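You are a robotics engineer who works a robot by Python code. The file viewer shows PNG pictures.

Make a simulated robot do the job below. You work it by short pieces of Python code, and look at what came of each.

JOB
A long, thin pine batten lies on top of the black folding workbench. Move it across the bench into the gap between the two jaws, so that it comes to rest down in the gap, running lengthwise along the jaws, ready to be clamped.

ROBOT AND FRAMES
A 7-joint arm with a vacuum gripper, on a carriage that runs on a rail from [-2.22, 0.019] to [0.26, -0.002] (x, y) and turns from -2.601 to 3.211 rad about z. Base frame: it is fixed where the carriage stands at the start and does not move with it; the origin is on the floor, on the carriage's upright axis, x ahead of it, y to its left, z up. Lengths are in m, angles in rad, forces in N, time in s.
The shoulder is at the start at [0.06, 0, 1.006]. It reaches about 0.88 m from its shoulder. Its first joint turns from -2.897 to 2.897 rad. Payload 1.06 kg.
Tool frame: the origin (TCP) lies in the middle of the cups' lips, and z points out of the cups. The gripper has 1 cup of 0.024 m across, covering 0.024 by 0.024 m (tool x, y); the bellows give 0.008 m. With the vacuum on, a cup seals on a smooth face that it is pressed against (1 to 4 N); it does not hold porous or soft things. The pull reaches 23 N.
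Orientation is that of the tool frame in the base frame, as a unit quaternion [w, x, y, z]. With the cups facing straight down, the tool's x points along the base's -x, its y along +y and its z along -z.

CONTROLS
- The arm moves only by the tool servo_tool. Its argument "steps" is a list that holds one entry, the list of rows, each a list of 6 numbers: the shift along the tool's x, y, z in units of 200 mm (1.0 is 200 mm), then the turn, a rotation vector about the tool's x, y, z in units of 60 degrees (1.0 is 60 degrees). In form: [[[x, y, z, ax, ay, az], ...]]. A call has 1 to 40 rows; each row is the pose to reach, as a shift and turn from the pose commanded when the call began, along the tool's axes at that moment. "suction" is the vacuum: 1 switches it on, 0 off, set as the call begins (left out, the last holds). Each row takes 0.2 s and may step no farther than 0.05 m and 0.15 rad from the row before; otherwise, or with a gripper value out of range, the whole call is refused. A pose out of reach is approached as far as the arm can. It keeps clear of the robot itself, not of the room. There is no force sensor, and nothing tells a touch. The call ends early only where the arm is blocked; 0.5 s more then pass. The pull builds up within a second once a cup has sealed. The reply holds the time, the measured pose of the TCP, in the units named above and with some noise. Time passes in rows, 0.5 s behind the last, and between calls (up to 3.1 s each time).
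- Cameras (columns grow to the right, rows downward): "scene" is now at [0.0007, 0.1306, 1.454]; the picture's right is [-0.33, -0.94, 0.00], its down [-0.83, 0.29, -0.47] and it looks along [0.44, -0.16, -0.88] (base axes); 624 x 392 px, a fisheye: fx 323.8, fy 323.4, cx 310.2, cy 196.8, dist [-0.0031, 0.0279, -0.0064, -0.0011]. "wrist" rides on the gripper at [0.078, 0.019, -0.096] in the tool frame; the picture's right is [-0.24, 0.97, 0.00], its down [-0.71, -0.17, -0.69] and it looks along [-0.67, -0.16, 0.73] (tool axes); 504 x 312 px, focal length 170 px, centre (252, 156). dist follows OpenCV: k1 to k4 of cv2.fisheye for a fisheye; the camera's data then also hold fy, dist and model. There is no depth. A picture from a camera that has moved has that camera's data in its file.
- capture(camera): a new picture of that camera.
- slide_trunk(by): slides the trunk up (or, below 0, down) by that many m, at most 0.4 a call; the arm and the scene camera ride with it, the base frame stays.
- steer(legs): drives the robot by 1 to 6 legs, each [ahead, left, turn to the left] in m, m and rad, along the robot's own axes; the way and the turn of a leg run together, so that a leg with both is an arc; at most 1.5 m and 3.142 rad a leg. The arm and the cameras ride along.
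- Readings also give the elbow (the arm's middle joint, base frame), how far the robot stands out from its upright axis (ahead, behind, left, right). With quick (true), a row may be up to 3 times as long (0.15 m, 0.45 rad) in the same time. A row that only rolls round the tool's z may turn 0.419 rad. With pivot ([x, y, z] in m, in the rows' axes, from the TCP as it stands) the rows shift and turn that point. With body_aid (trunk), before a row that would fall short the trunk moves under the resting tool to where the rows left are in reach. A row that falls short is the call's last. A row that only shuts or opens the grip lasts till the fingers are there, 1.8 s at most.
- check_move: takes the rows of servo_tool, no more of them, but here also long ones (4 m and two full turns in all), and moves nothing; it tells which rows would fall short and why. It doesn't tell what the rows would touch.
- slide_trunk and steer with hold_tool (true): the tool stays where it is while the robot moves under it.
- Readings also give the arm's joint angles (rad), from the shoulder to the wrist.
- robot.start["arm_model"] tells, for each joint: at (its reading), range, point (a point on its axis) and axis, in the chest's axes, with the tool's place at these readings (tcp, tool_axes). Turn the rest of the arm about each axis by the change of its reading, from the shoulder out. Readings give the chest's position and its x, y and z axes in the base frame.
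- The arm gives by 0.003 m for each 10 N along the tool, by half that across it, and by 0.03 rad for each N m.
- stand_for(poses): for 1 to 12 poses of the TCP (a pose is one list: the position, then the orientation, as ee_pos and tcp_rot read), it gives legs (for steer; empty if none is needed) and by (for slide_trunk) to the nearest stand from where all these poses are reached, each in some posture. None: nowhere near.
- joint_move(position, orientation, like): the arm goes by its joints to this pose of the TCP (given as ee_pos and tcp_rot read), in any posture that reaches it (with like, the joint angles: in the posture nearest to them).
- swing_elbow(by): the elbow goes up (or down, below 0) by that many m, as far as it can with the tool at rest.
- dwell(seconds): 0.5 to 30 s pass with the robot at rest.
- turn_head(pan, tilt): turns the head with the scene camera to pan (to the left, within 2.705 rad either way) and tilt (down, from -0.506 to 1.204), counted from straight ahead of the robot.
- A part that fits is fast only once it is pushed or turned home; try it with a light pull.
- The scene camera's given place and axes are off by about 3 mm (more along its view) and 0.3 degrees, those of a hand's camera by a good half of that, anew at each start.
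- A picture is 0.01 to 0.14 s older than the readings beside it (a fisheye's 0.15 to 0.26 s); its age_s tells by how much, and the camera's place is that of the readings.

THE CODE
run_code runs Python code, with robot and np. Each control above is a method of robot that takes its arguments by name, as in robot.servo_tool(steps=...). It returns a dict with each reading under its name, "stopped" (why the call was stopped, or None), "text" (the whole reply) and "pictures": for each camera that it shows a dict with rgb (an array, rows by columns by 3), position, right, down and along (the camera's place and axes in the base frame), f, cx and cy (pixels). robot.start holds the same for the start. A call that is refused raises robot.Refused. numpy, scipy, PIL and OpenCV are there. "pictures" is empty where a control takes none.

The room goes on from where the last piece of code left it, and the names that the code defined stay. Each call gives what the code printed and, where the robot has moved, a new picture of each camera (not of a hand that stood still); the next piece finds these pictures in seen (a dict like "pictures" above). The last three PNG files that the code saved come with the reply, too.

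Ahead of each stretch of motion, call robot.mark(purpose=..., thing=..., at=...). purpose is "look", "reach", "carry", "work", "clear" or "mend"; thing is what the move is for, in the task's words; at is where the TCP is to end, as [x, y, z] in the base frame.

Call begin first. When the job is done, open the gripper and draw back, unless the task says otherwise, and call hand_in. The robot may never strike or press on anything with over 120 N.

Request:
begin()

```text
The code runs in /workdir/runs/start0.
time_s: 0.0
ee_pos: [0.453, 0.03, 1.1007]
tcp_rot: [0.0, 0.0, 1.0, 0.001]
joint angles: [-0.26, 0.031, -0.19, 1.751, 0.005, 1.36, 0.068]
elbow: [0.1096, 0.0057, 1.3353]
trunk travel left (down, up): [-0.413, 0.177]
robot x, y, heading: [-0.0015, 0.0024, -0.004]
stands out: [0.495, 2.431, 0.219, 0.219]
chest position: [0.0005, 0.0012, 1.0047]
chest axes: [[1.0, 0.0, 0.0], [0.0, 1.0, 0.0], [0.0, 0.0, 1.0]]
head pan, tilt: [-0.337, 1.082]
at 0 s; pictures: scene, wrist
```

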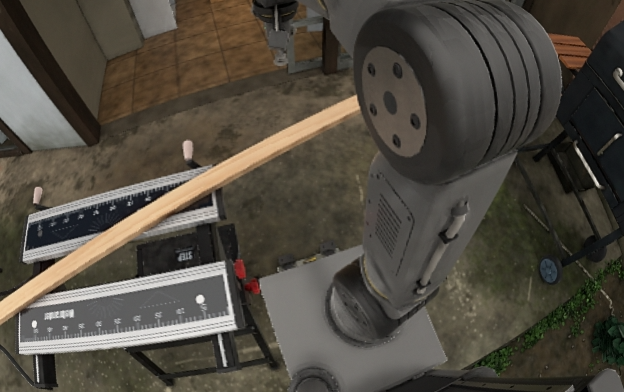

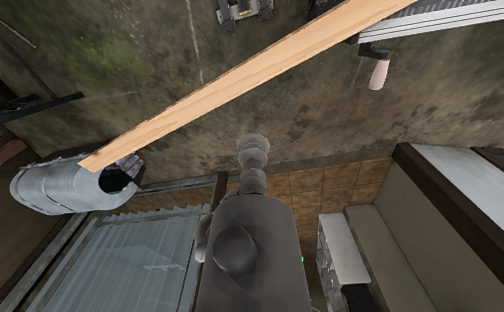

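```python
import json
from PIL import Image
s=robot.start
for k,v in s.items():
    if k!='pictures': print(k, v)
for c,p in s['pictures'].items():
    print(c,{k:v for k,v in p.items() if k!='rgb'})
    Image.fromarray(p['rgb']).resize((p['rgb'].shape[1]*3,p['rgb'].shape[0]*3),Image.LANCZOS).save(f'{c}0.png')
```

```text
stopped None
text time_s: 0.0
ee_pos: [0.453, 0.03, 1.1007]
tcp_rot: [0.0, 0.0, 1.0, 0.001]
joint angles: [-0.26, 0.031, -0.19, 1.751, 0.005, 1.36, 0.068]
elbow: [0.1096, 0.0057, 1.3353]
trunk travel left (down, up): [-0.413, 0.177]
robot x, y, heading: [-0.0015, 0.0024, -0.004]
stands out: [0.495, 2.431, 0.219, 0.219]
chest position: [0.0005, 0.0012, 1.0047]
chest axes: [[1.0, 0.0, 0.0], [0.0, 1.0, 0.0], [0.0, 0.0, 1.0]]
head pan, tilt: [-0.337, 1.082]
time_s 0.0
ee_pos [0.453, 0.03, 1.1007]
tcp_rot [0.0, 0.0, 1.0, 0.001]
joint angles [-0.26, 0.031, -0.19, 1.751, 0.005, 1.36, 0.068]
elbow [0.1096, 0.0057, 1.3353]
trunk travel left (down, up) [-0.413, 0.177]
robot x, y, heading [-0.0015, 0.0024, -0.004]
stands out [0.495, 2.431, 0.219, 0.219]
chest position [0.0005, 0.0012, 1.0047]
chest axes [[1.0, 0.0, 0.0], [0.0, 1.0, 0.0], [0.0, 0.0, 1.0]]
head pan, tilt [-0.337, 1.082]
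arm_model {'at': [-0.25953, 0.03159, -0.18954, 1.75091, 0.00593, 1.35979, 0.06894], 'range': [[-2.86234, 2.86234], [-1.46608, 2.05949], [-2.56563, 2.56563], [0.03491, 2.56563], [-2.86234, 2.86234], [-2.00713, 2.00713], [-3.00197, 3.00197]], 'point': [[0.06, 0.0, -0.1637], [0.06, 0.0, 0.0], [0.063, 0.0008, 0.0994], [0.107, 0.0053, 0.3301], [0.2232, 0.0135, 0.3429], [0.4538, 0.0294, 0.2934], [0.4538, 0.0294, 0.2234]], 'axis': [[0.0, 0.0, -1.0], [-0.2567, 0.9665, 0.0], [0.0305, 0.0081, 0.9995], [-0.07, 0.9975, -0.0059], [0.9755, 0.0672, -0.2096], [-0.0688, 0.9976, -0.0001], [0.0, -0.0001, -1.0]], 'slides': [False, False, False, False, False, False, False], 'tcp': [0.4538, 0.0294, 0.0954], 'tool_axes': [[-1.0, 0.0001, 0.0], [0.0001, 1.0, -0.0001], [0.0, -0.0001, -1.0]]}
scene {'position': array([7.000e-04, 1.306e-01, 1.454e+00]), 'right': array([-0.3308, -0.9437,  0.    ]), 'down': array([-0.8333,  0.2921, -0.4693]), 'along': array([ 0.4429, -0.1552, -0.883 ]), 'f': 323.8, 'cx': 310.2, 'cy': 196.8, 'fy': 323.4, 'dist': array([-0.0031,  0.0279, -0.0064, -0.0011]), 'model': 'fisheye', 'age_s': 0.236}
wrist {'position': array([0.3748, 0.0486, 1.1975]), 'right': array([0.2347, 0.972 , 0.001 ]), 'down': array([ 0.7083, -0.1717,  0.6846]), 'along': array([ 0.6657, -0.16  , -0.7288]), 'f': 169.7, 'cx': 252.0, 'cy': 156.0, 'age_s': 0.078}
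at 0 s; pictures: scene0.png, wrist0.png
```

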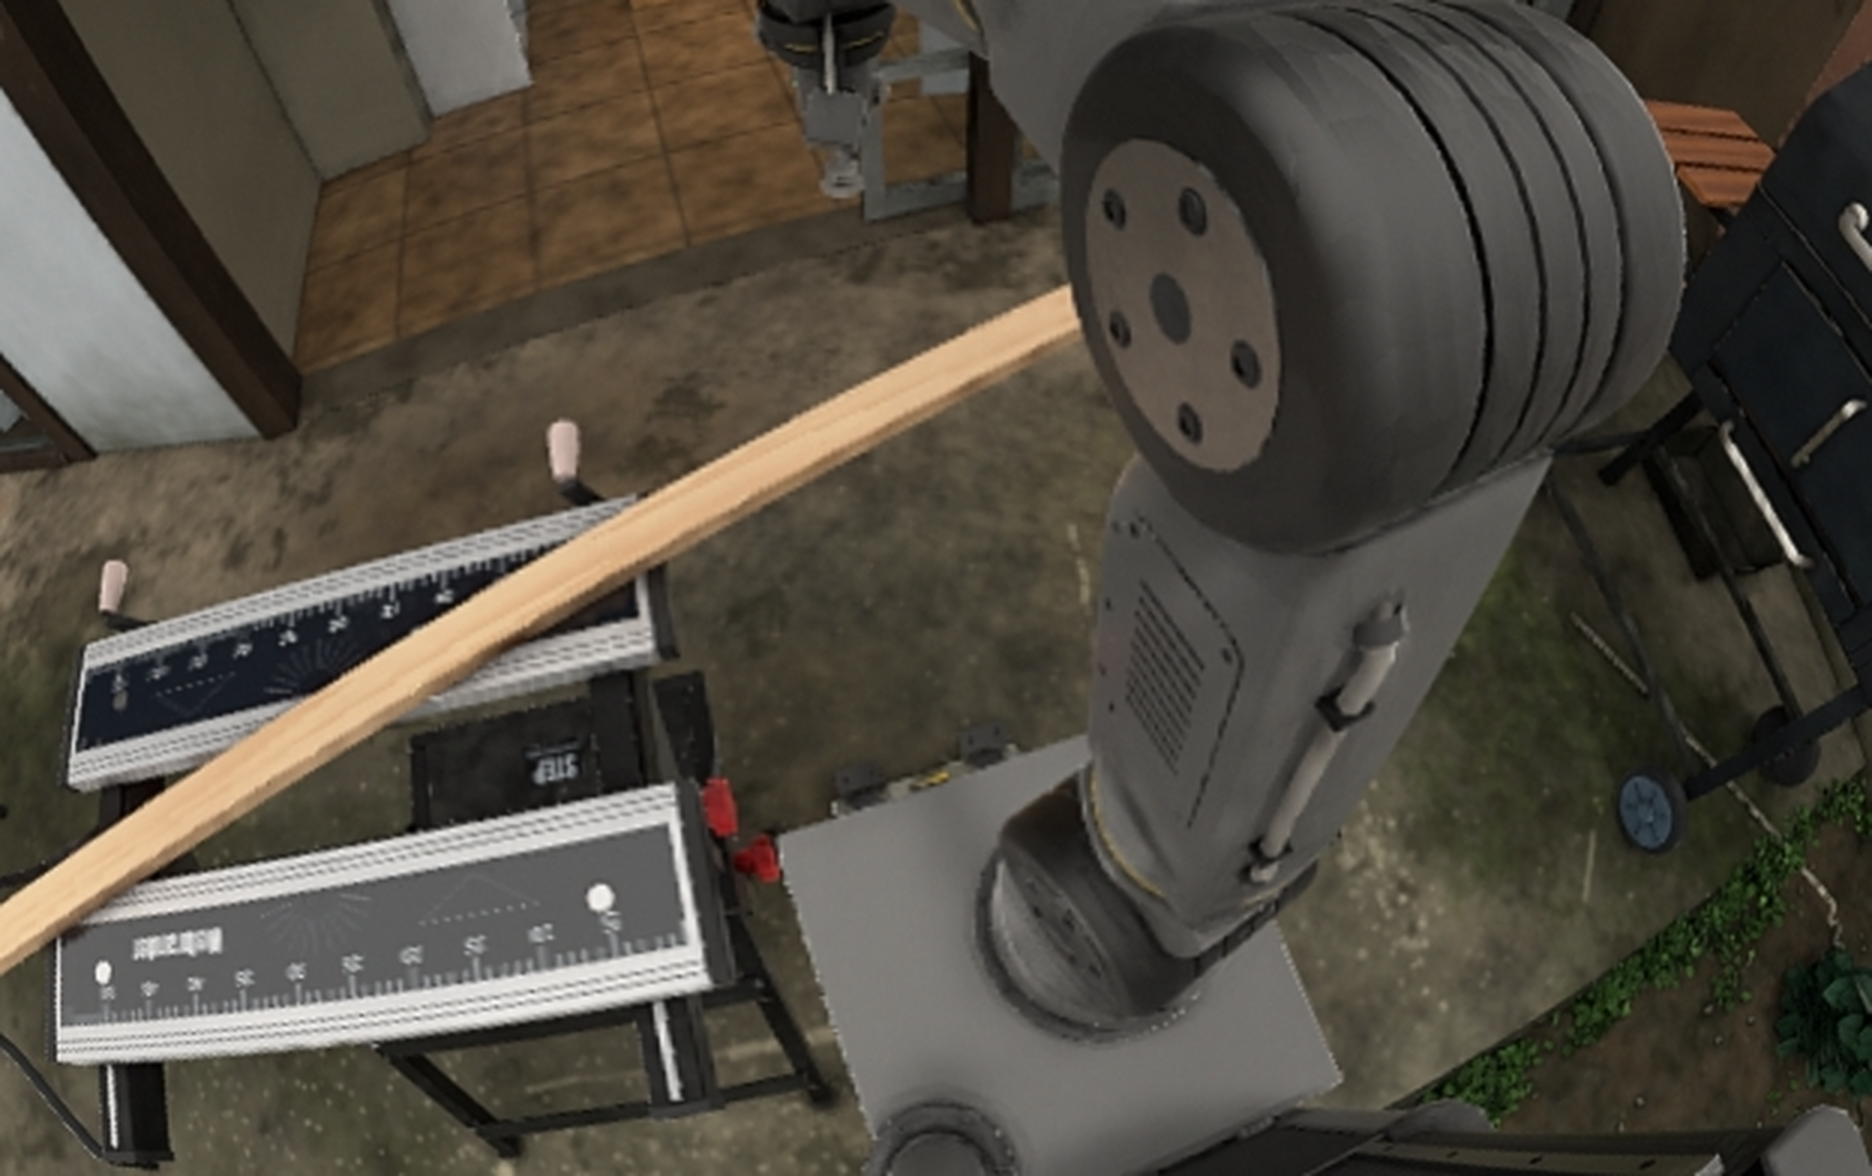

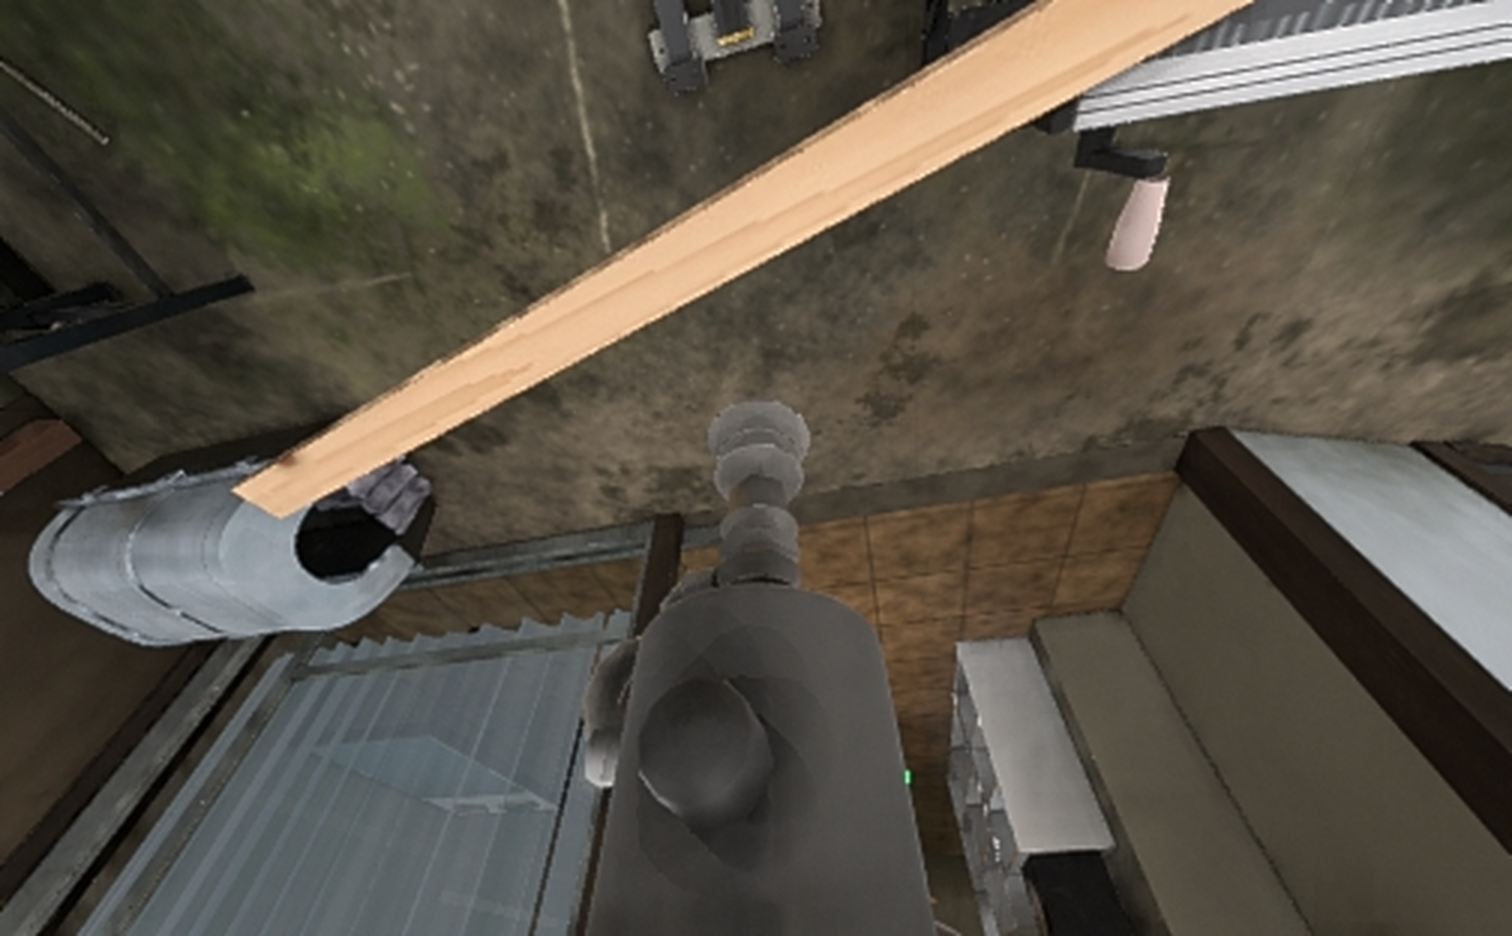

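```python
import cv2
from scipy.spatial.transform import Rotation as Rot
def Rm(p): return np.array([p['right'],p['down'],p['along']]).T
def ray(p,u,v):
    if p.get('model')=='fisheye':
        K=np.array([[p['f'],0,p['cx']],[0,p['fy'],p['cy']],[0,0,1.]])
        xd=np.array([(u-p['cx'])/p['f'],(v-p['cy'])/p['fy']]); td=np.linalg.norm(xd)
        k=p['dist']; t=td
        for _ in range(30):
            f=t*(1+k[0]*t**2+k[1]*t**4+k[2]*t**6+k[3]*t**8)-td
            df=1+3*k[0]*t**2+5*k[1]*t**4+7*k[2]*t**6+9*k[3]*t**8
            t-=f/df
        d=np.r_[xd/max(td,1e-9)*np.sin(t),np.cos(t)]
    else:
        d=np.array([(u-p['cx'])/p['f'],(v-p['cy'])/p['f'],1.])
    d=Rm(p)@d
    return d/np.linalg.norm(d)
def proj(p,X):
    c=Rm(p).T@(np.asarray(X,float)-p['position'])
    if p.get('model')=='fisheye':
        r=np.hypot(c[0],c[1]); t=np.arctan2(r,c[2]); k=p['dist']
        td=t*(1+k[0]*t**2+k[1]*t**4+k[2]*t**6+k[3]*t**8)
        return np.array([p['cx']+p['f']*td*c[0]/r,p['cy']+p['fy']*td*c[1]/r])
    return np.array([p['cx']+p['f']*c[0]/c[2],p['cy']+p['f']*c[1]/c[2]])
def onz(p,u,v,z):
    d=ray(p,u,v); return p['position']+d*(z-p['position'][2])/d[2]
def tri(obs):
    A=np.zeros((3,3));b=np.zeros(3)
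    for p,u,v in obs:
        d=ray(p,u,v);M=np.eye(3)-np.outer(d,d);A+=M;b+=M@p['position']
    X=np.linalg.solve(A,b)
    return X,[np.round(proj(p,X)-[u,v],1) for p,u,v in obs]
S0=s['pictures']['scene'];W0=s['pictures']['wrist']
def b3(x): return (x+0.5)/3-0.5
print('handle tip',tri([(S0,b3(563),b3(424)),(W0,b3(1127),b3(262))]))
print('jaw corner',tri([(S0,b3(637),b3(494)),(W0,b3(1074),b3(130))]))
def crop(p,u0,v0,u1,v1,sc,name):
    im=Image.fromarray(p['rgb']).crop((u0,v0,u1,v1)).resize(((u1-u0)*sc,(v1-v0)*sc),Image.BICUBIC); im.save(name)
crop(S0,150,120,290,340,6,'a.png');crop(W0,290,0,430,100,8,'b.png')
print(proj(W0,s['ee_pos']),proj(S0,s['ee_pos']))
```

```text
handle tip (array([0.56723542, 0.26525167, 0.83868278]), [array([-1. , -0.8]), array([-1.2, -1.1])])
jaw corner (array([0.47664924, 0.21673084, 0.83252729]), [array([-1.7, -0.9]), array([-2.3, -1.2])])
[252.23991208 145.61299882] [278.80932181  58.92569341]
at 0 s; pictures: a.png, b.png
```

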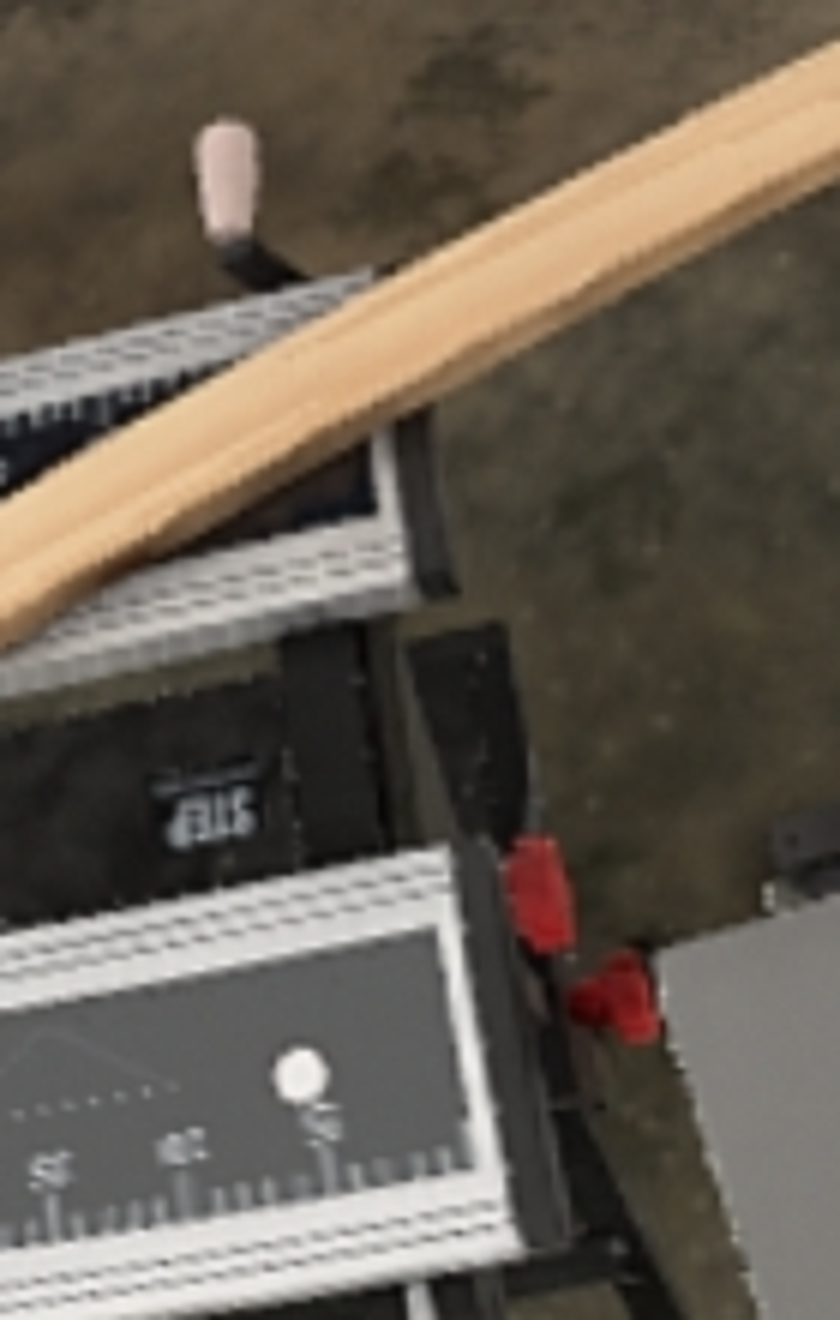

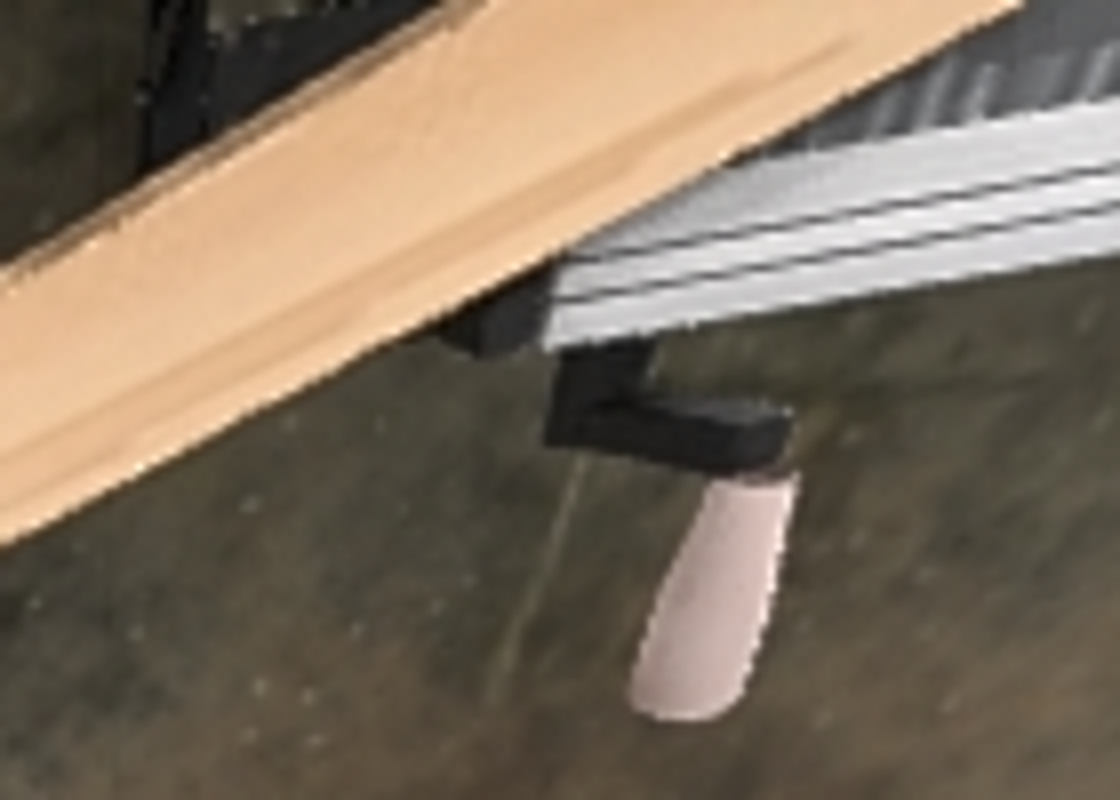

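```python
robot.mark(purpose="look",thing="pine batten and workbench",at=[0.453,0.03,1.1007])
r=robot.turn_head(pan=1.15,tilt=0.9)
print(r['text'])
S1=r['pictures'].get('scene') or robot.capture(camera='scene')['pictures']['scene']
def up(p,name,sc=3): Image.fromarray(p['rgb']).resize((p['rgb'].shape[1]*sc,p['rgb'].shape[0]*sc),Image.LANCZOS).save(name)
S1=robot.capture(camera='scene')['pictures']['scene']
print({k:v for k,v in S1.items() if k!='rgb'})
up(S1,'s1.png')
```

```text
time_s: 2.0
ee_pos: [0.453, 0.03, 1.1007]
tcp_rot: [0.0, 0.0, 1.0, 0.001]
joint angles: [-0.26, 0.031, -0.19, 1.751, 0.005, 1.36, 0.068]
elbow: [0.1096, 0.0057, 1.3353]
trunk travel left (down, up): [-0.413, 0.177]
robot x, y, heading: [-0.0015, 0.0024, -0.004]
stands out: [0.495, 2.431, 0.259, 0.219]
chest position: [0.0005, 0.0012, 1.0047]
chest axes: [[1.0, 0.0, 0.0], [0.0, 1.0, 0.0], [0.0, 0.0, 1.0]]
head pan, tilt: [1.152, 0.901]
{'position': array([-0.0293,  0.2208,  1.4668]), 'right': array([ 0.9135, -0.4069,  0.    ]), 'down': array([-0.3188, -0.7157, -0.6214]), 'along': array([ 0.2528,  0.5676, -0.7835]), 'f': 323.8, 'cx': 310.2, 'cy': 196.8, 'fy': 323.4, 'dist': array([-0.0031,  0.0279, -0.0064, -0.0011]), 'model': 'fisheye', 'age_s': 0.231}
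at 2 s; pictures: scene, wrist, s1.png
```

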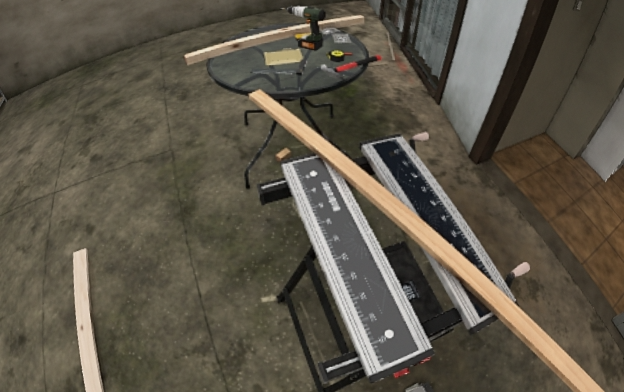

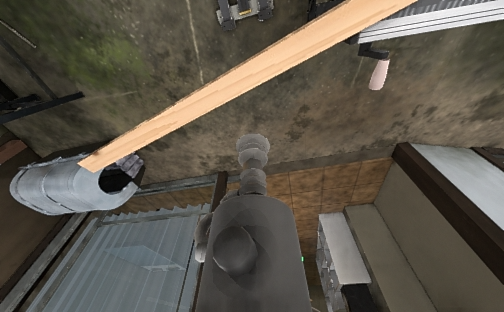

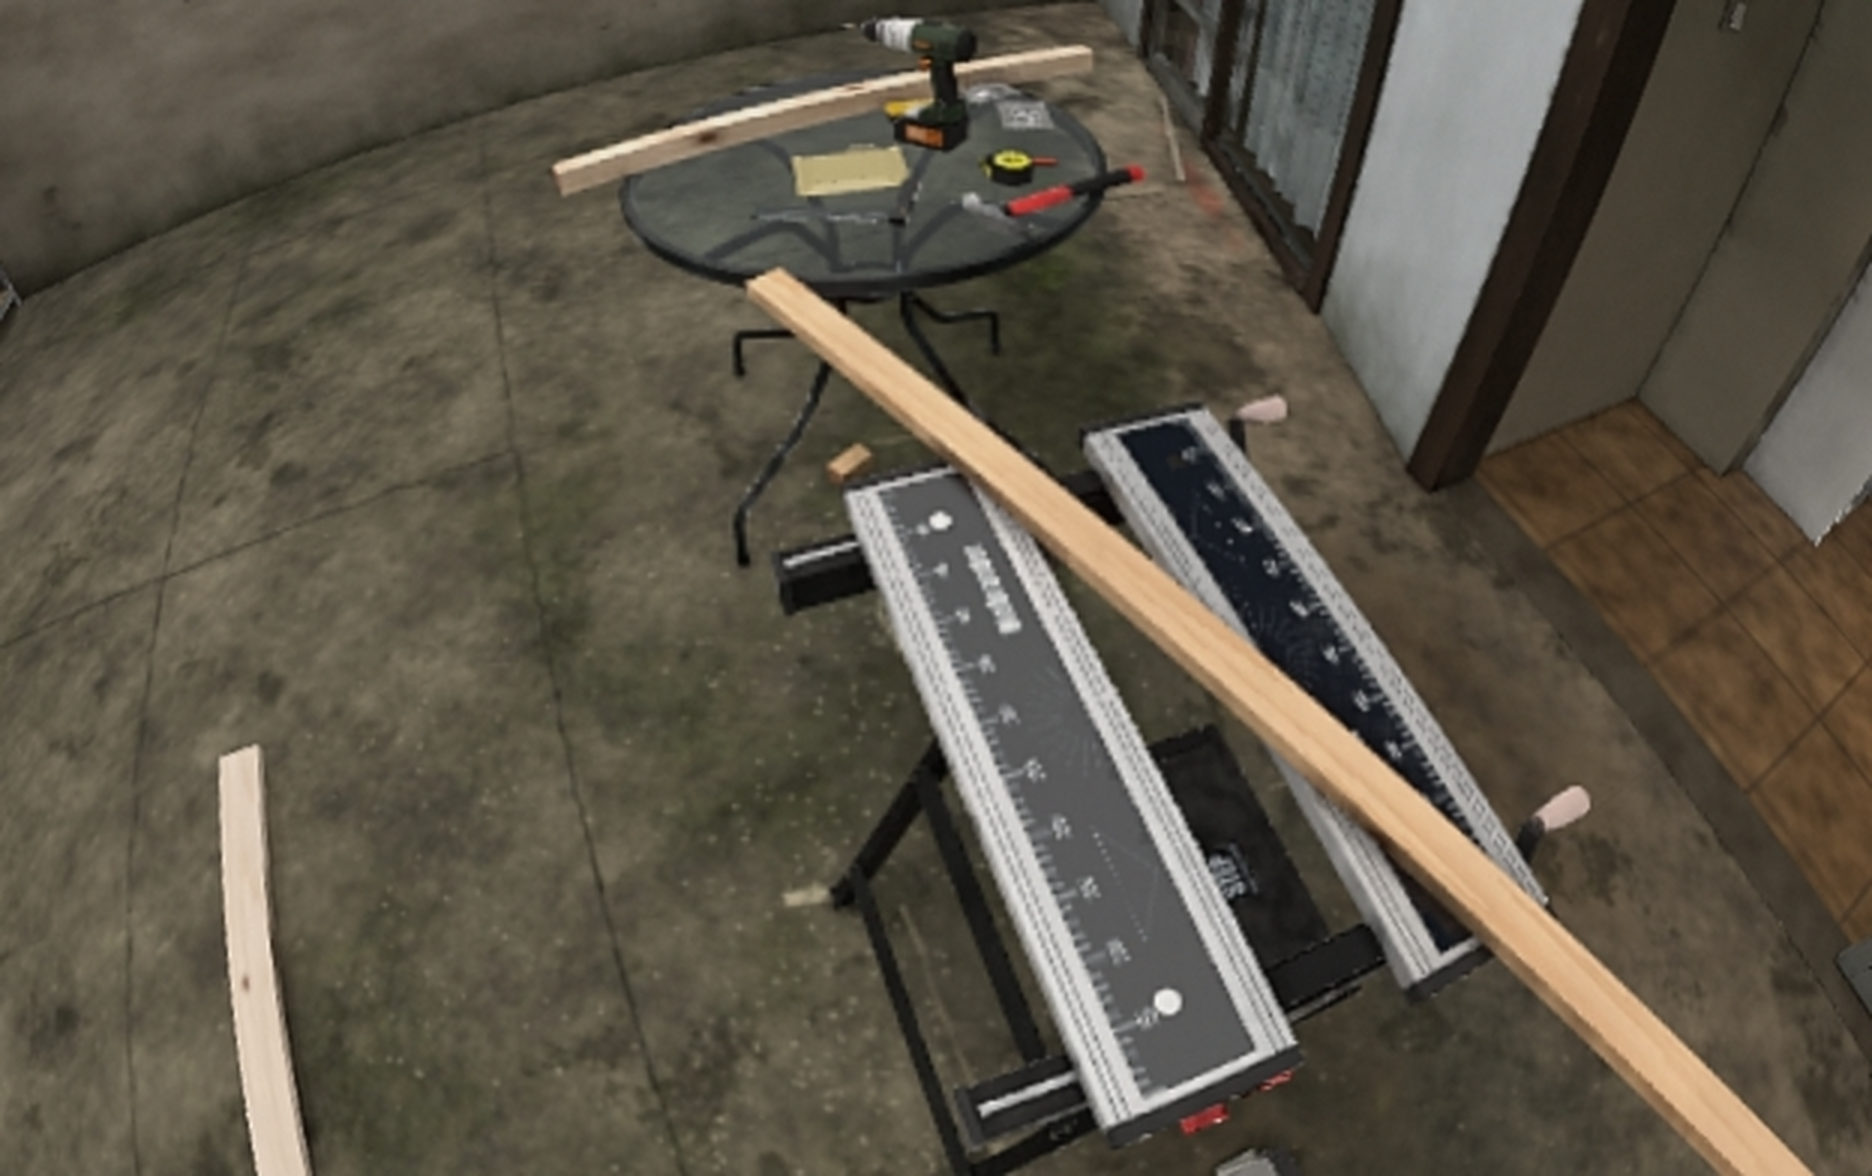

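```python
crop(S1,235,75,435,215,8,'a.png');crop(S1,340,250,540,392,8,'b.png');crop(W0,60,110,180,190,10,'c.png')
```

```text
at 2 s; pictures: a.png, b.png, c.png
```

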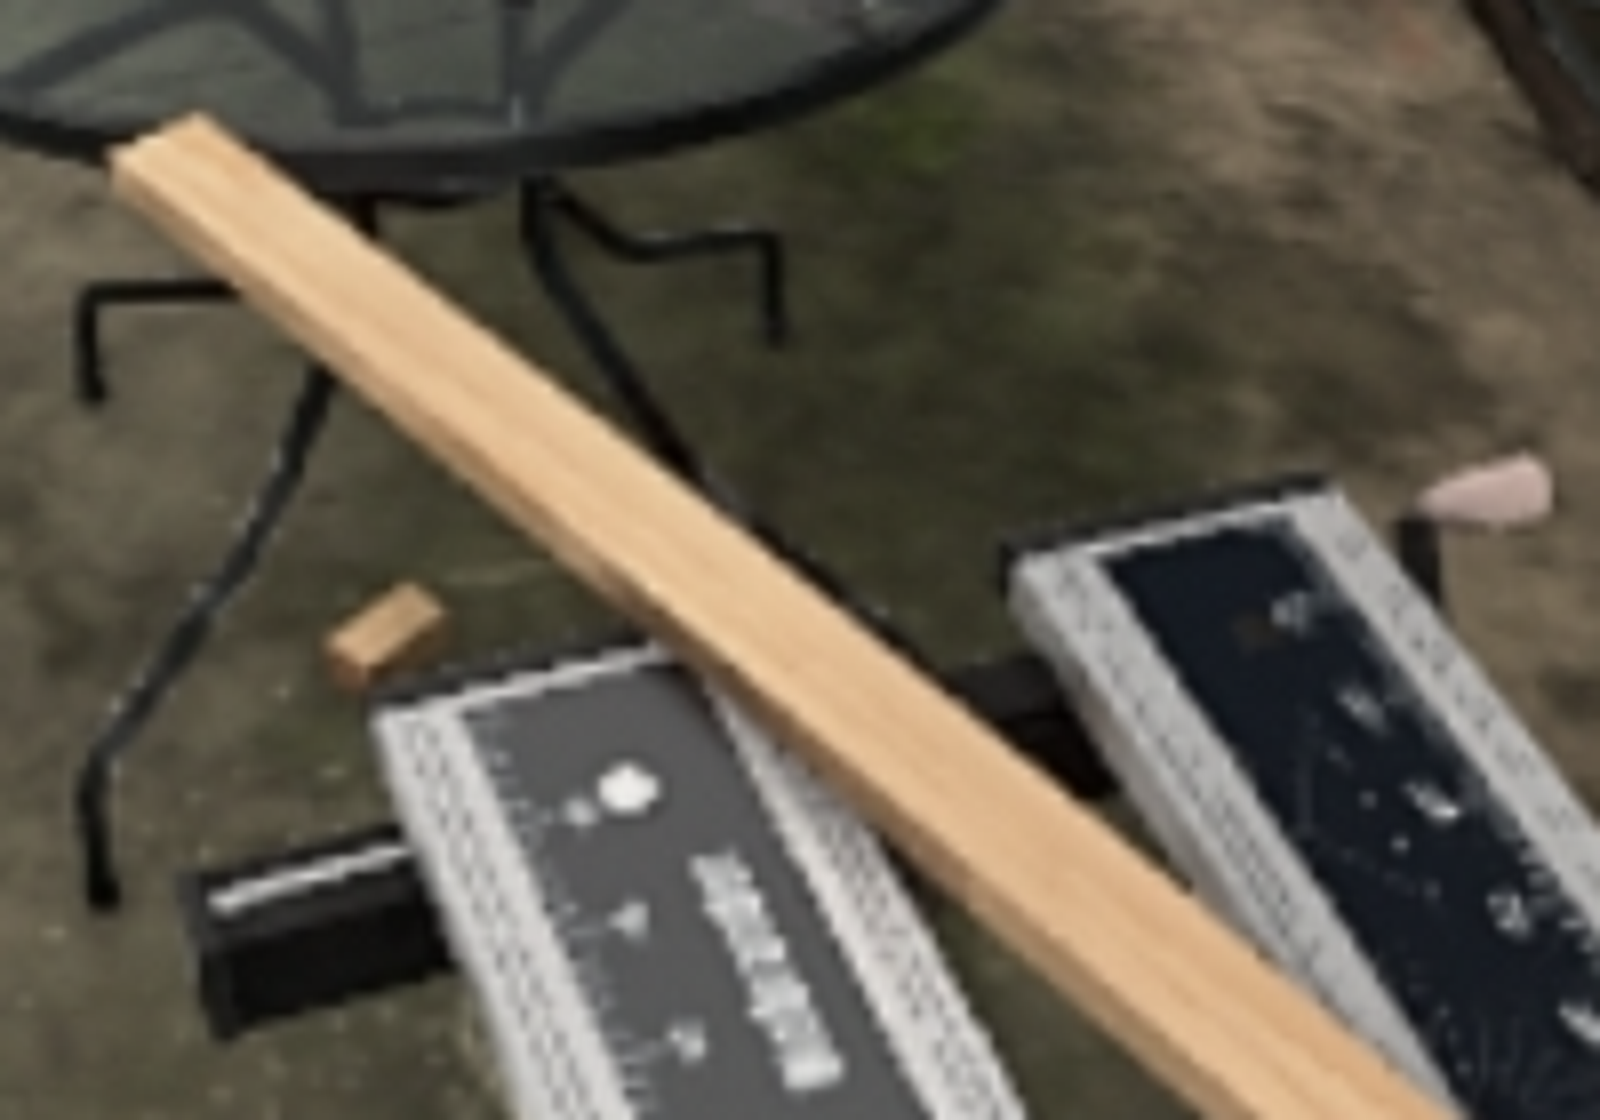

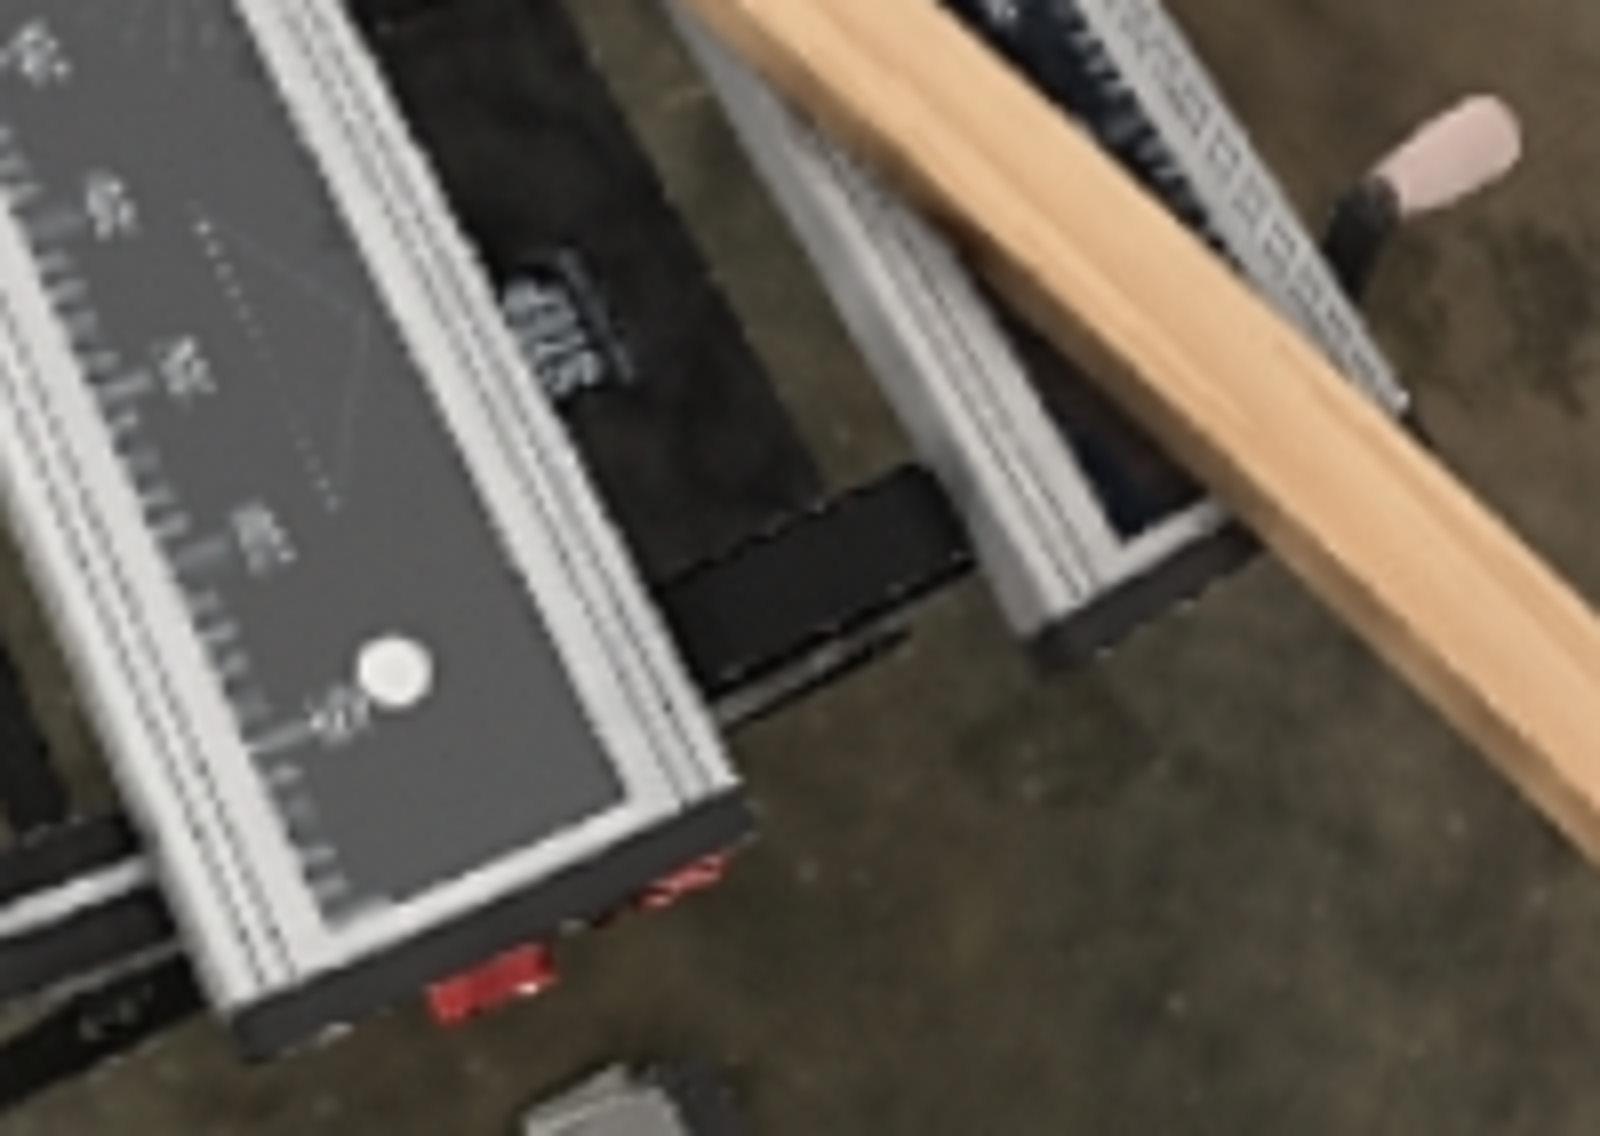

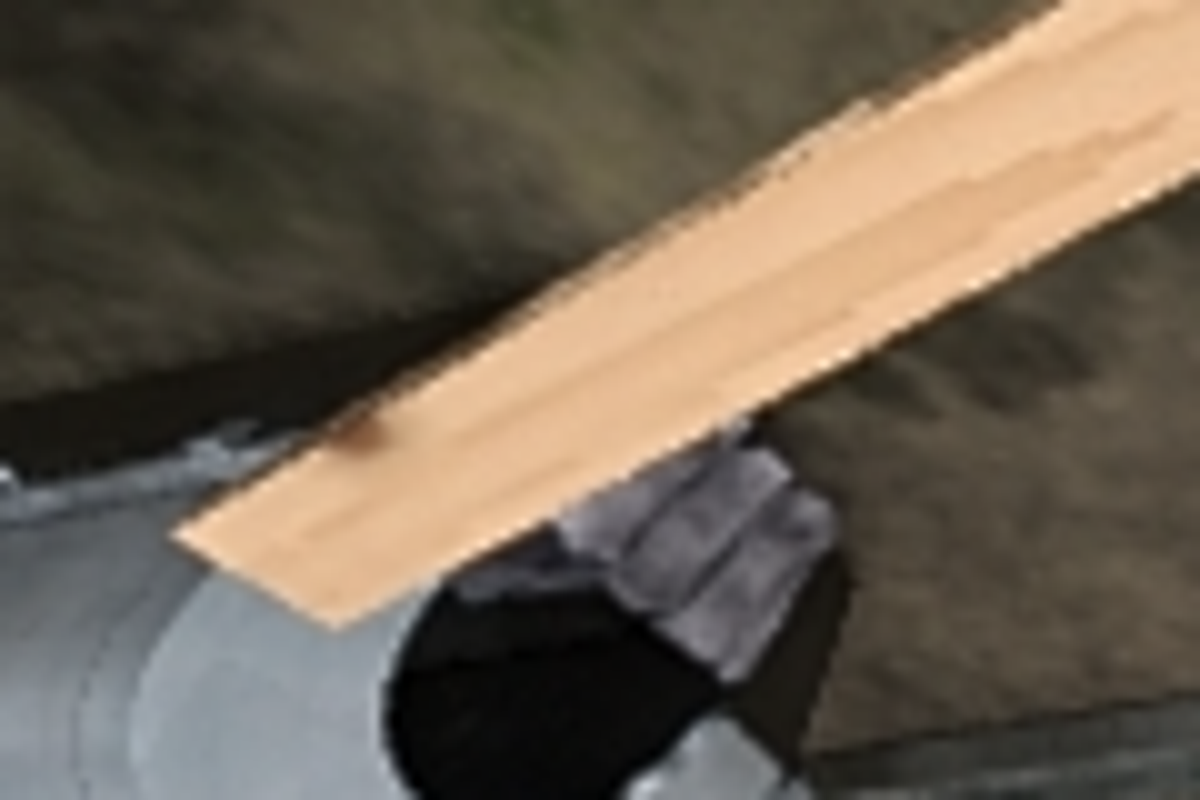

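```python
def c(u0,v0,sc): return lambda x,y:(u0+x/sc-0.5,v0+y/sc-0.5)
A1=c(235,75,8);B1=c(340,250,8);C0=c(60,110,10);A0=c(150,120,6);WB=c(290,0,8);F=c(0,0,3)
np.set_printoptions(precision=4,suppress=True)
print('handle tip',tri([(S0,*A0(228,122)),(W0,*WB(685,712)),(S1,*B1(1503,118))]))
print('far jaw outer near corner',tri([(S0,*A0(372,270)),(W0,*WB(545,350)),(S1,*B1(1408,402))]))
print('white dot near',tri([(S0,*A0(301,1075)),(S1,*B1(394,671))]))
print('white dot far',tri([(S0,*F(103,972)),(S1,*A1(628,790))]))
print('near jaw inner near corner',tri([(S0,*A0(447,846)),(S1,*B1(738,782))]))
for z in (0.82,0.83,0.84):
    print('z',z)
    for n,p,uv in [('nearjaw inner near',S1,B1(738,782)),('nearjaw inner near S0',S0,A0(447,846)),('nearjaw outer near',S1,B1(232,1012)),('nearjaw outer far',S1,A1(378,715)),('farjaw inner near',S1,B1(1058,612)),('farjaw inner near S0',S0,A0(408,575)),('farjaw inner far',S1,A1(1025,560)),('farjaw outer far',S1,A1(1338,487)),('farjaw outer near',S1,B1(1408,402)),('farjaw outer near W',W0,WB(545,350)),('farjaw outer near S0',S0,A0(372,270))]:
        print('  ',n,onz(p,*uv,z))
    zz=z+0.02
    e=[onz(S1,*A1(110,152),zz),onz(S1,*A1(200,113),zz),onz(W0,*C0(172,537),zz),onz(W0,*C0(335,632),zz)]
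    print(np.array(e), np.linalg.norm(e[0]-e[1]),np.linalg.norm(e[2]-e[3]),np.linalg.norm(e[0]+e[1]-e[2]-e[3])/2,np.mean(e,0))
```

```text
handle tip (array([0.5671, 0.2621, 0.8459]), [array([-0.8, -1.7]), array([-0.8, -0.9]), array([-0.9,  0.5])])
far jaw outer near corner (array([0.474 , 0.2135, 0.841 ]), [array([-0.7, -2.6]), array([-1.8, -1.8]), array([-1.6, -0.2])])
white dot near (array([0.1588, 0.2924, 0.8792]), [array([-0.9, -1.3]), array([-1. ,  1.1])])
white dot far (array([0.1934, 0.7077, 0.8817]), [array([-0.6, -0.9]), array([-0.6,  0.8])])
near jaw inner near corner (array([0.216 , 0.2281, 0.8836]), [array([-1. , -1.4]), array([-1.1,  1.3])])
z 0.82
   nearjaw inner near [0.2464 0.23   0.82  ]
   nearjaw inner near S0 [0.2364 0.2377 0.82  ]
   nearjaw outer near [0.1026 0.2415 0.82  ]
   nearjaw outer far [0.1546 0.829  0.82  ]
   farjaw inner near [0.3531 0.2215 0.82  ]
   farjaw inner near S0 [0.3427 0.2282 0.82  ]
   farjaw inner far [0.4035 0.8079 0.82  ]
   farjaw outer far [0.543  0.7977 0.82  ]
   farjaw outer near [0.4945 0.2103 0.82  ]
   farjaw outer near W [0.4837 0.227  0.82  ]
   farjaw outer near S0 [0.4821 0.2161 0.82  ]
[[ 0.1628  1.1894  0.84  ]
 [ 0.2086  1.2017  0.84  ]
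 [ 0.6061 -0.549   0.84  ]
 [ 0.653  -0.5384  0.84  ]] 0.04742093679247309 0.04815026968175857 1.7949828327941284 [0.4076 0.3259 0.84  ]
z 0.83
   nearjaw inner near [0.2421 0.2299 0.83  ]
   nearjaw inner near S0 [0.2327 0.236  0.83  ]
   nearjaw outer near [0.1006 0.2412 0.83  ]
   nearjaw outer far [0.1518 0.8196 0.83  ]
   farjaw inner near [0.3472 0.2215 0.83  ]
   farjaw inner near S0 [0.3373 0.2266 0.83  ]
   farjaw inner far [0.3968 0.7988 0.83  ]
   farjaw outer far [0.5341 0.7888 0.83  ]
   farjaw outer near [0.4864 0.2105 0.83  ]
   farjaw outer near W [0.4808 0.2223 0.83  ]
   farjaw outer near S0 [0.4745 0.2148 0.83  ]
[[ 0.1597  1.1739  0.85  ]
 [ 0.2048  1.1861  0.85  ]
 [ 0.5996 -0.5322  0.85  ]
 [ 0.6452 -0.522   0.85  ]] 0.04666438068538187 0.0468034089913597 1.7629531220805428 [0.4023 0.3264 0.85  ]
z 0.84
   nearjaw inner near [0.2378 0.2298 0.84  ]
   nearjaw inner near S0 [0.2289 0.2343 0.84  ]
   nearjaw outer near [0.0986 0.2409 0.84  ]
   nearjaw outer far [0.1489 0.8102 0.84  ]
   farjaw inner near [0.3413 0.2215 0.84  ]
   farjaw inner near S0 [0.3319 0.2251 0.84  ]
   farjaw inner far [0.3901 0.7898 0.84  ]
   farjaw outer far [0.5253 0.7799 0.84  ]
   farjaw outer near [0.4783 0.2106 0.84  ]
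   farjaw outer near W [0.4779 0.2175 0.84  ]
   farjaw outer near S0 [0.4669 0.2134 0.84  ]
[[ 0.1566  1.1585  0.86  ]
 [ 0.201   1.1704  0.86  ]
 [ 0.5931 -0.5155  0.86  ]
 [ 0.6375 -0.5056  0.86  ]] 0.04590782457829073 0.045456548300960915 1.7309345996993208 [0.397  0.3269 0.86  ]
at 2 s; pictures: none, as the robot has not moved
```

```python
def projN(p,X):
    cc=(np.asarray(X,float)-p['position'])@Rm(p)
    if p.get('model')=='fisheye':
        r=np.hypot(cc[...,0],cc[...,1])+1e-12; t=np.arctan2(r,cc[...,2]); k=p['dist']
        td=t*(1+k[0]*t**2+k[1]*t**4+k[2]*t**6+k[3]*t**8)
        td=np.where(t<1.4,td,10)
        return np.stack([p['cx']+p['f']*td*cc[...,0]/r,p['cy']+p['fy']*td*cc[...,1]/r],-1)
    z=np.where(cc[...,2]>1e-3,cc[...,2],1e-9)
    return np.stack([p['cx']+p['f']*cc[...,0]/z,p['cy']+p['f']*cc[...,1]/z],-1)
def topdown(p,z,x0,x1,y0,y1,res):
    # columns: y from y1 down to y0 ; rows: x from x1 down to x0
    ys=np.arange(y1,y0,-res);xs=np.arange(x1,x0,-res)
    Y,X=np.meshgrid(ys,xs);P=np.stack([X,Y,np.full_like(X,z)],-1)
    uv=np.clip(projN(p,P),-1e4,1e4).astype(np.float32)
    return cv2.remap(p['rgb'],uv[...,0],uv[...,1],cv2.INTER_CUBIC),P
ims=[topdown(p,0,-0.6,1.6,-0.8,2.0,0.005)[0] for p in (S0,S1,W0)]
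Image.fromarray(np.hstack(ims)).save('a.png')
ims=[topdown(p,0.84,0.05,0.65,-0.25,1.25,0.001)[0] for p in (S0,S1,W0)]
Image.fromarray(np.vstack(ims)).save('b.png')
```

```text
at 2 s; pictures: a.png, b.png
```

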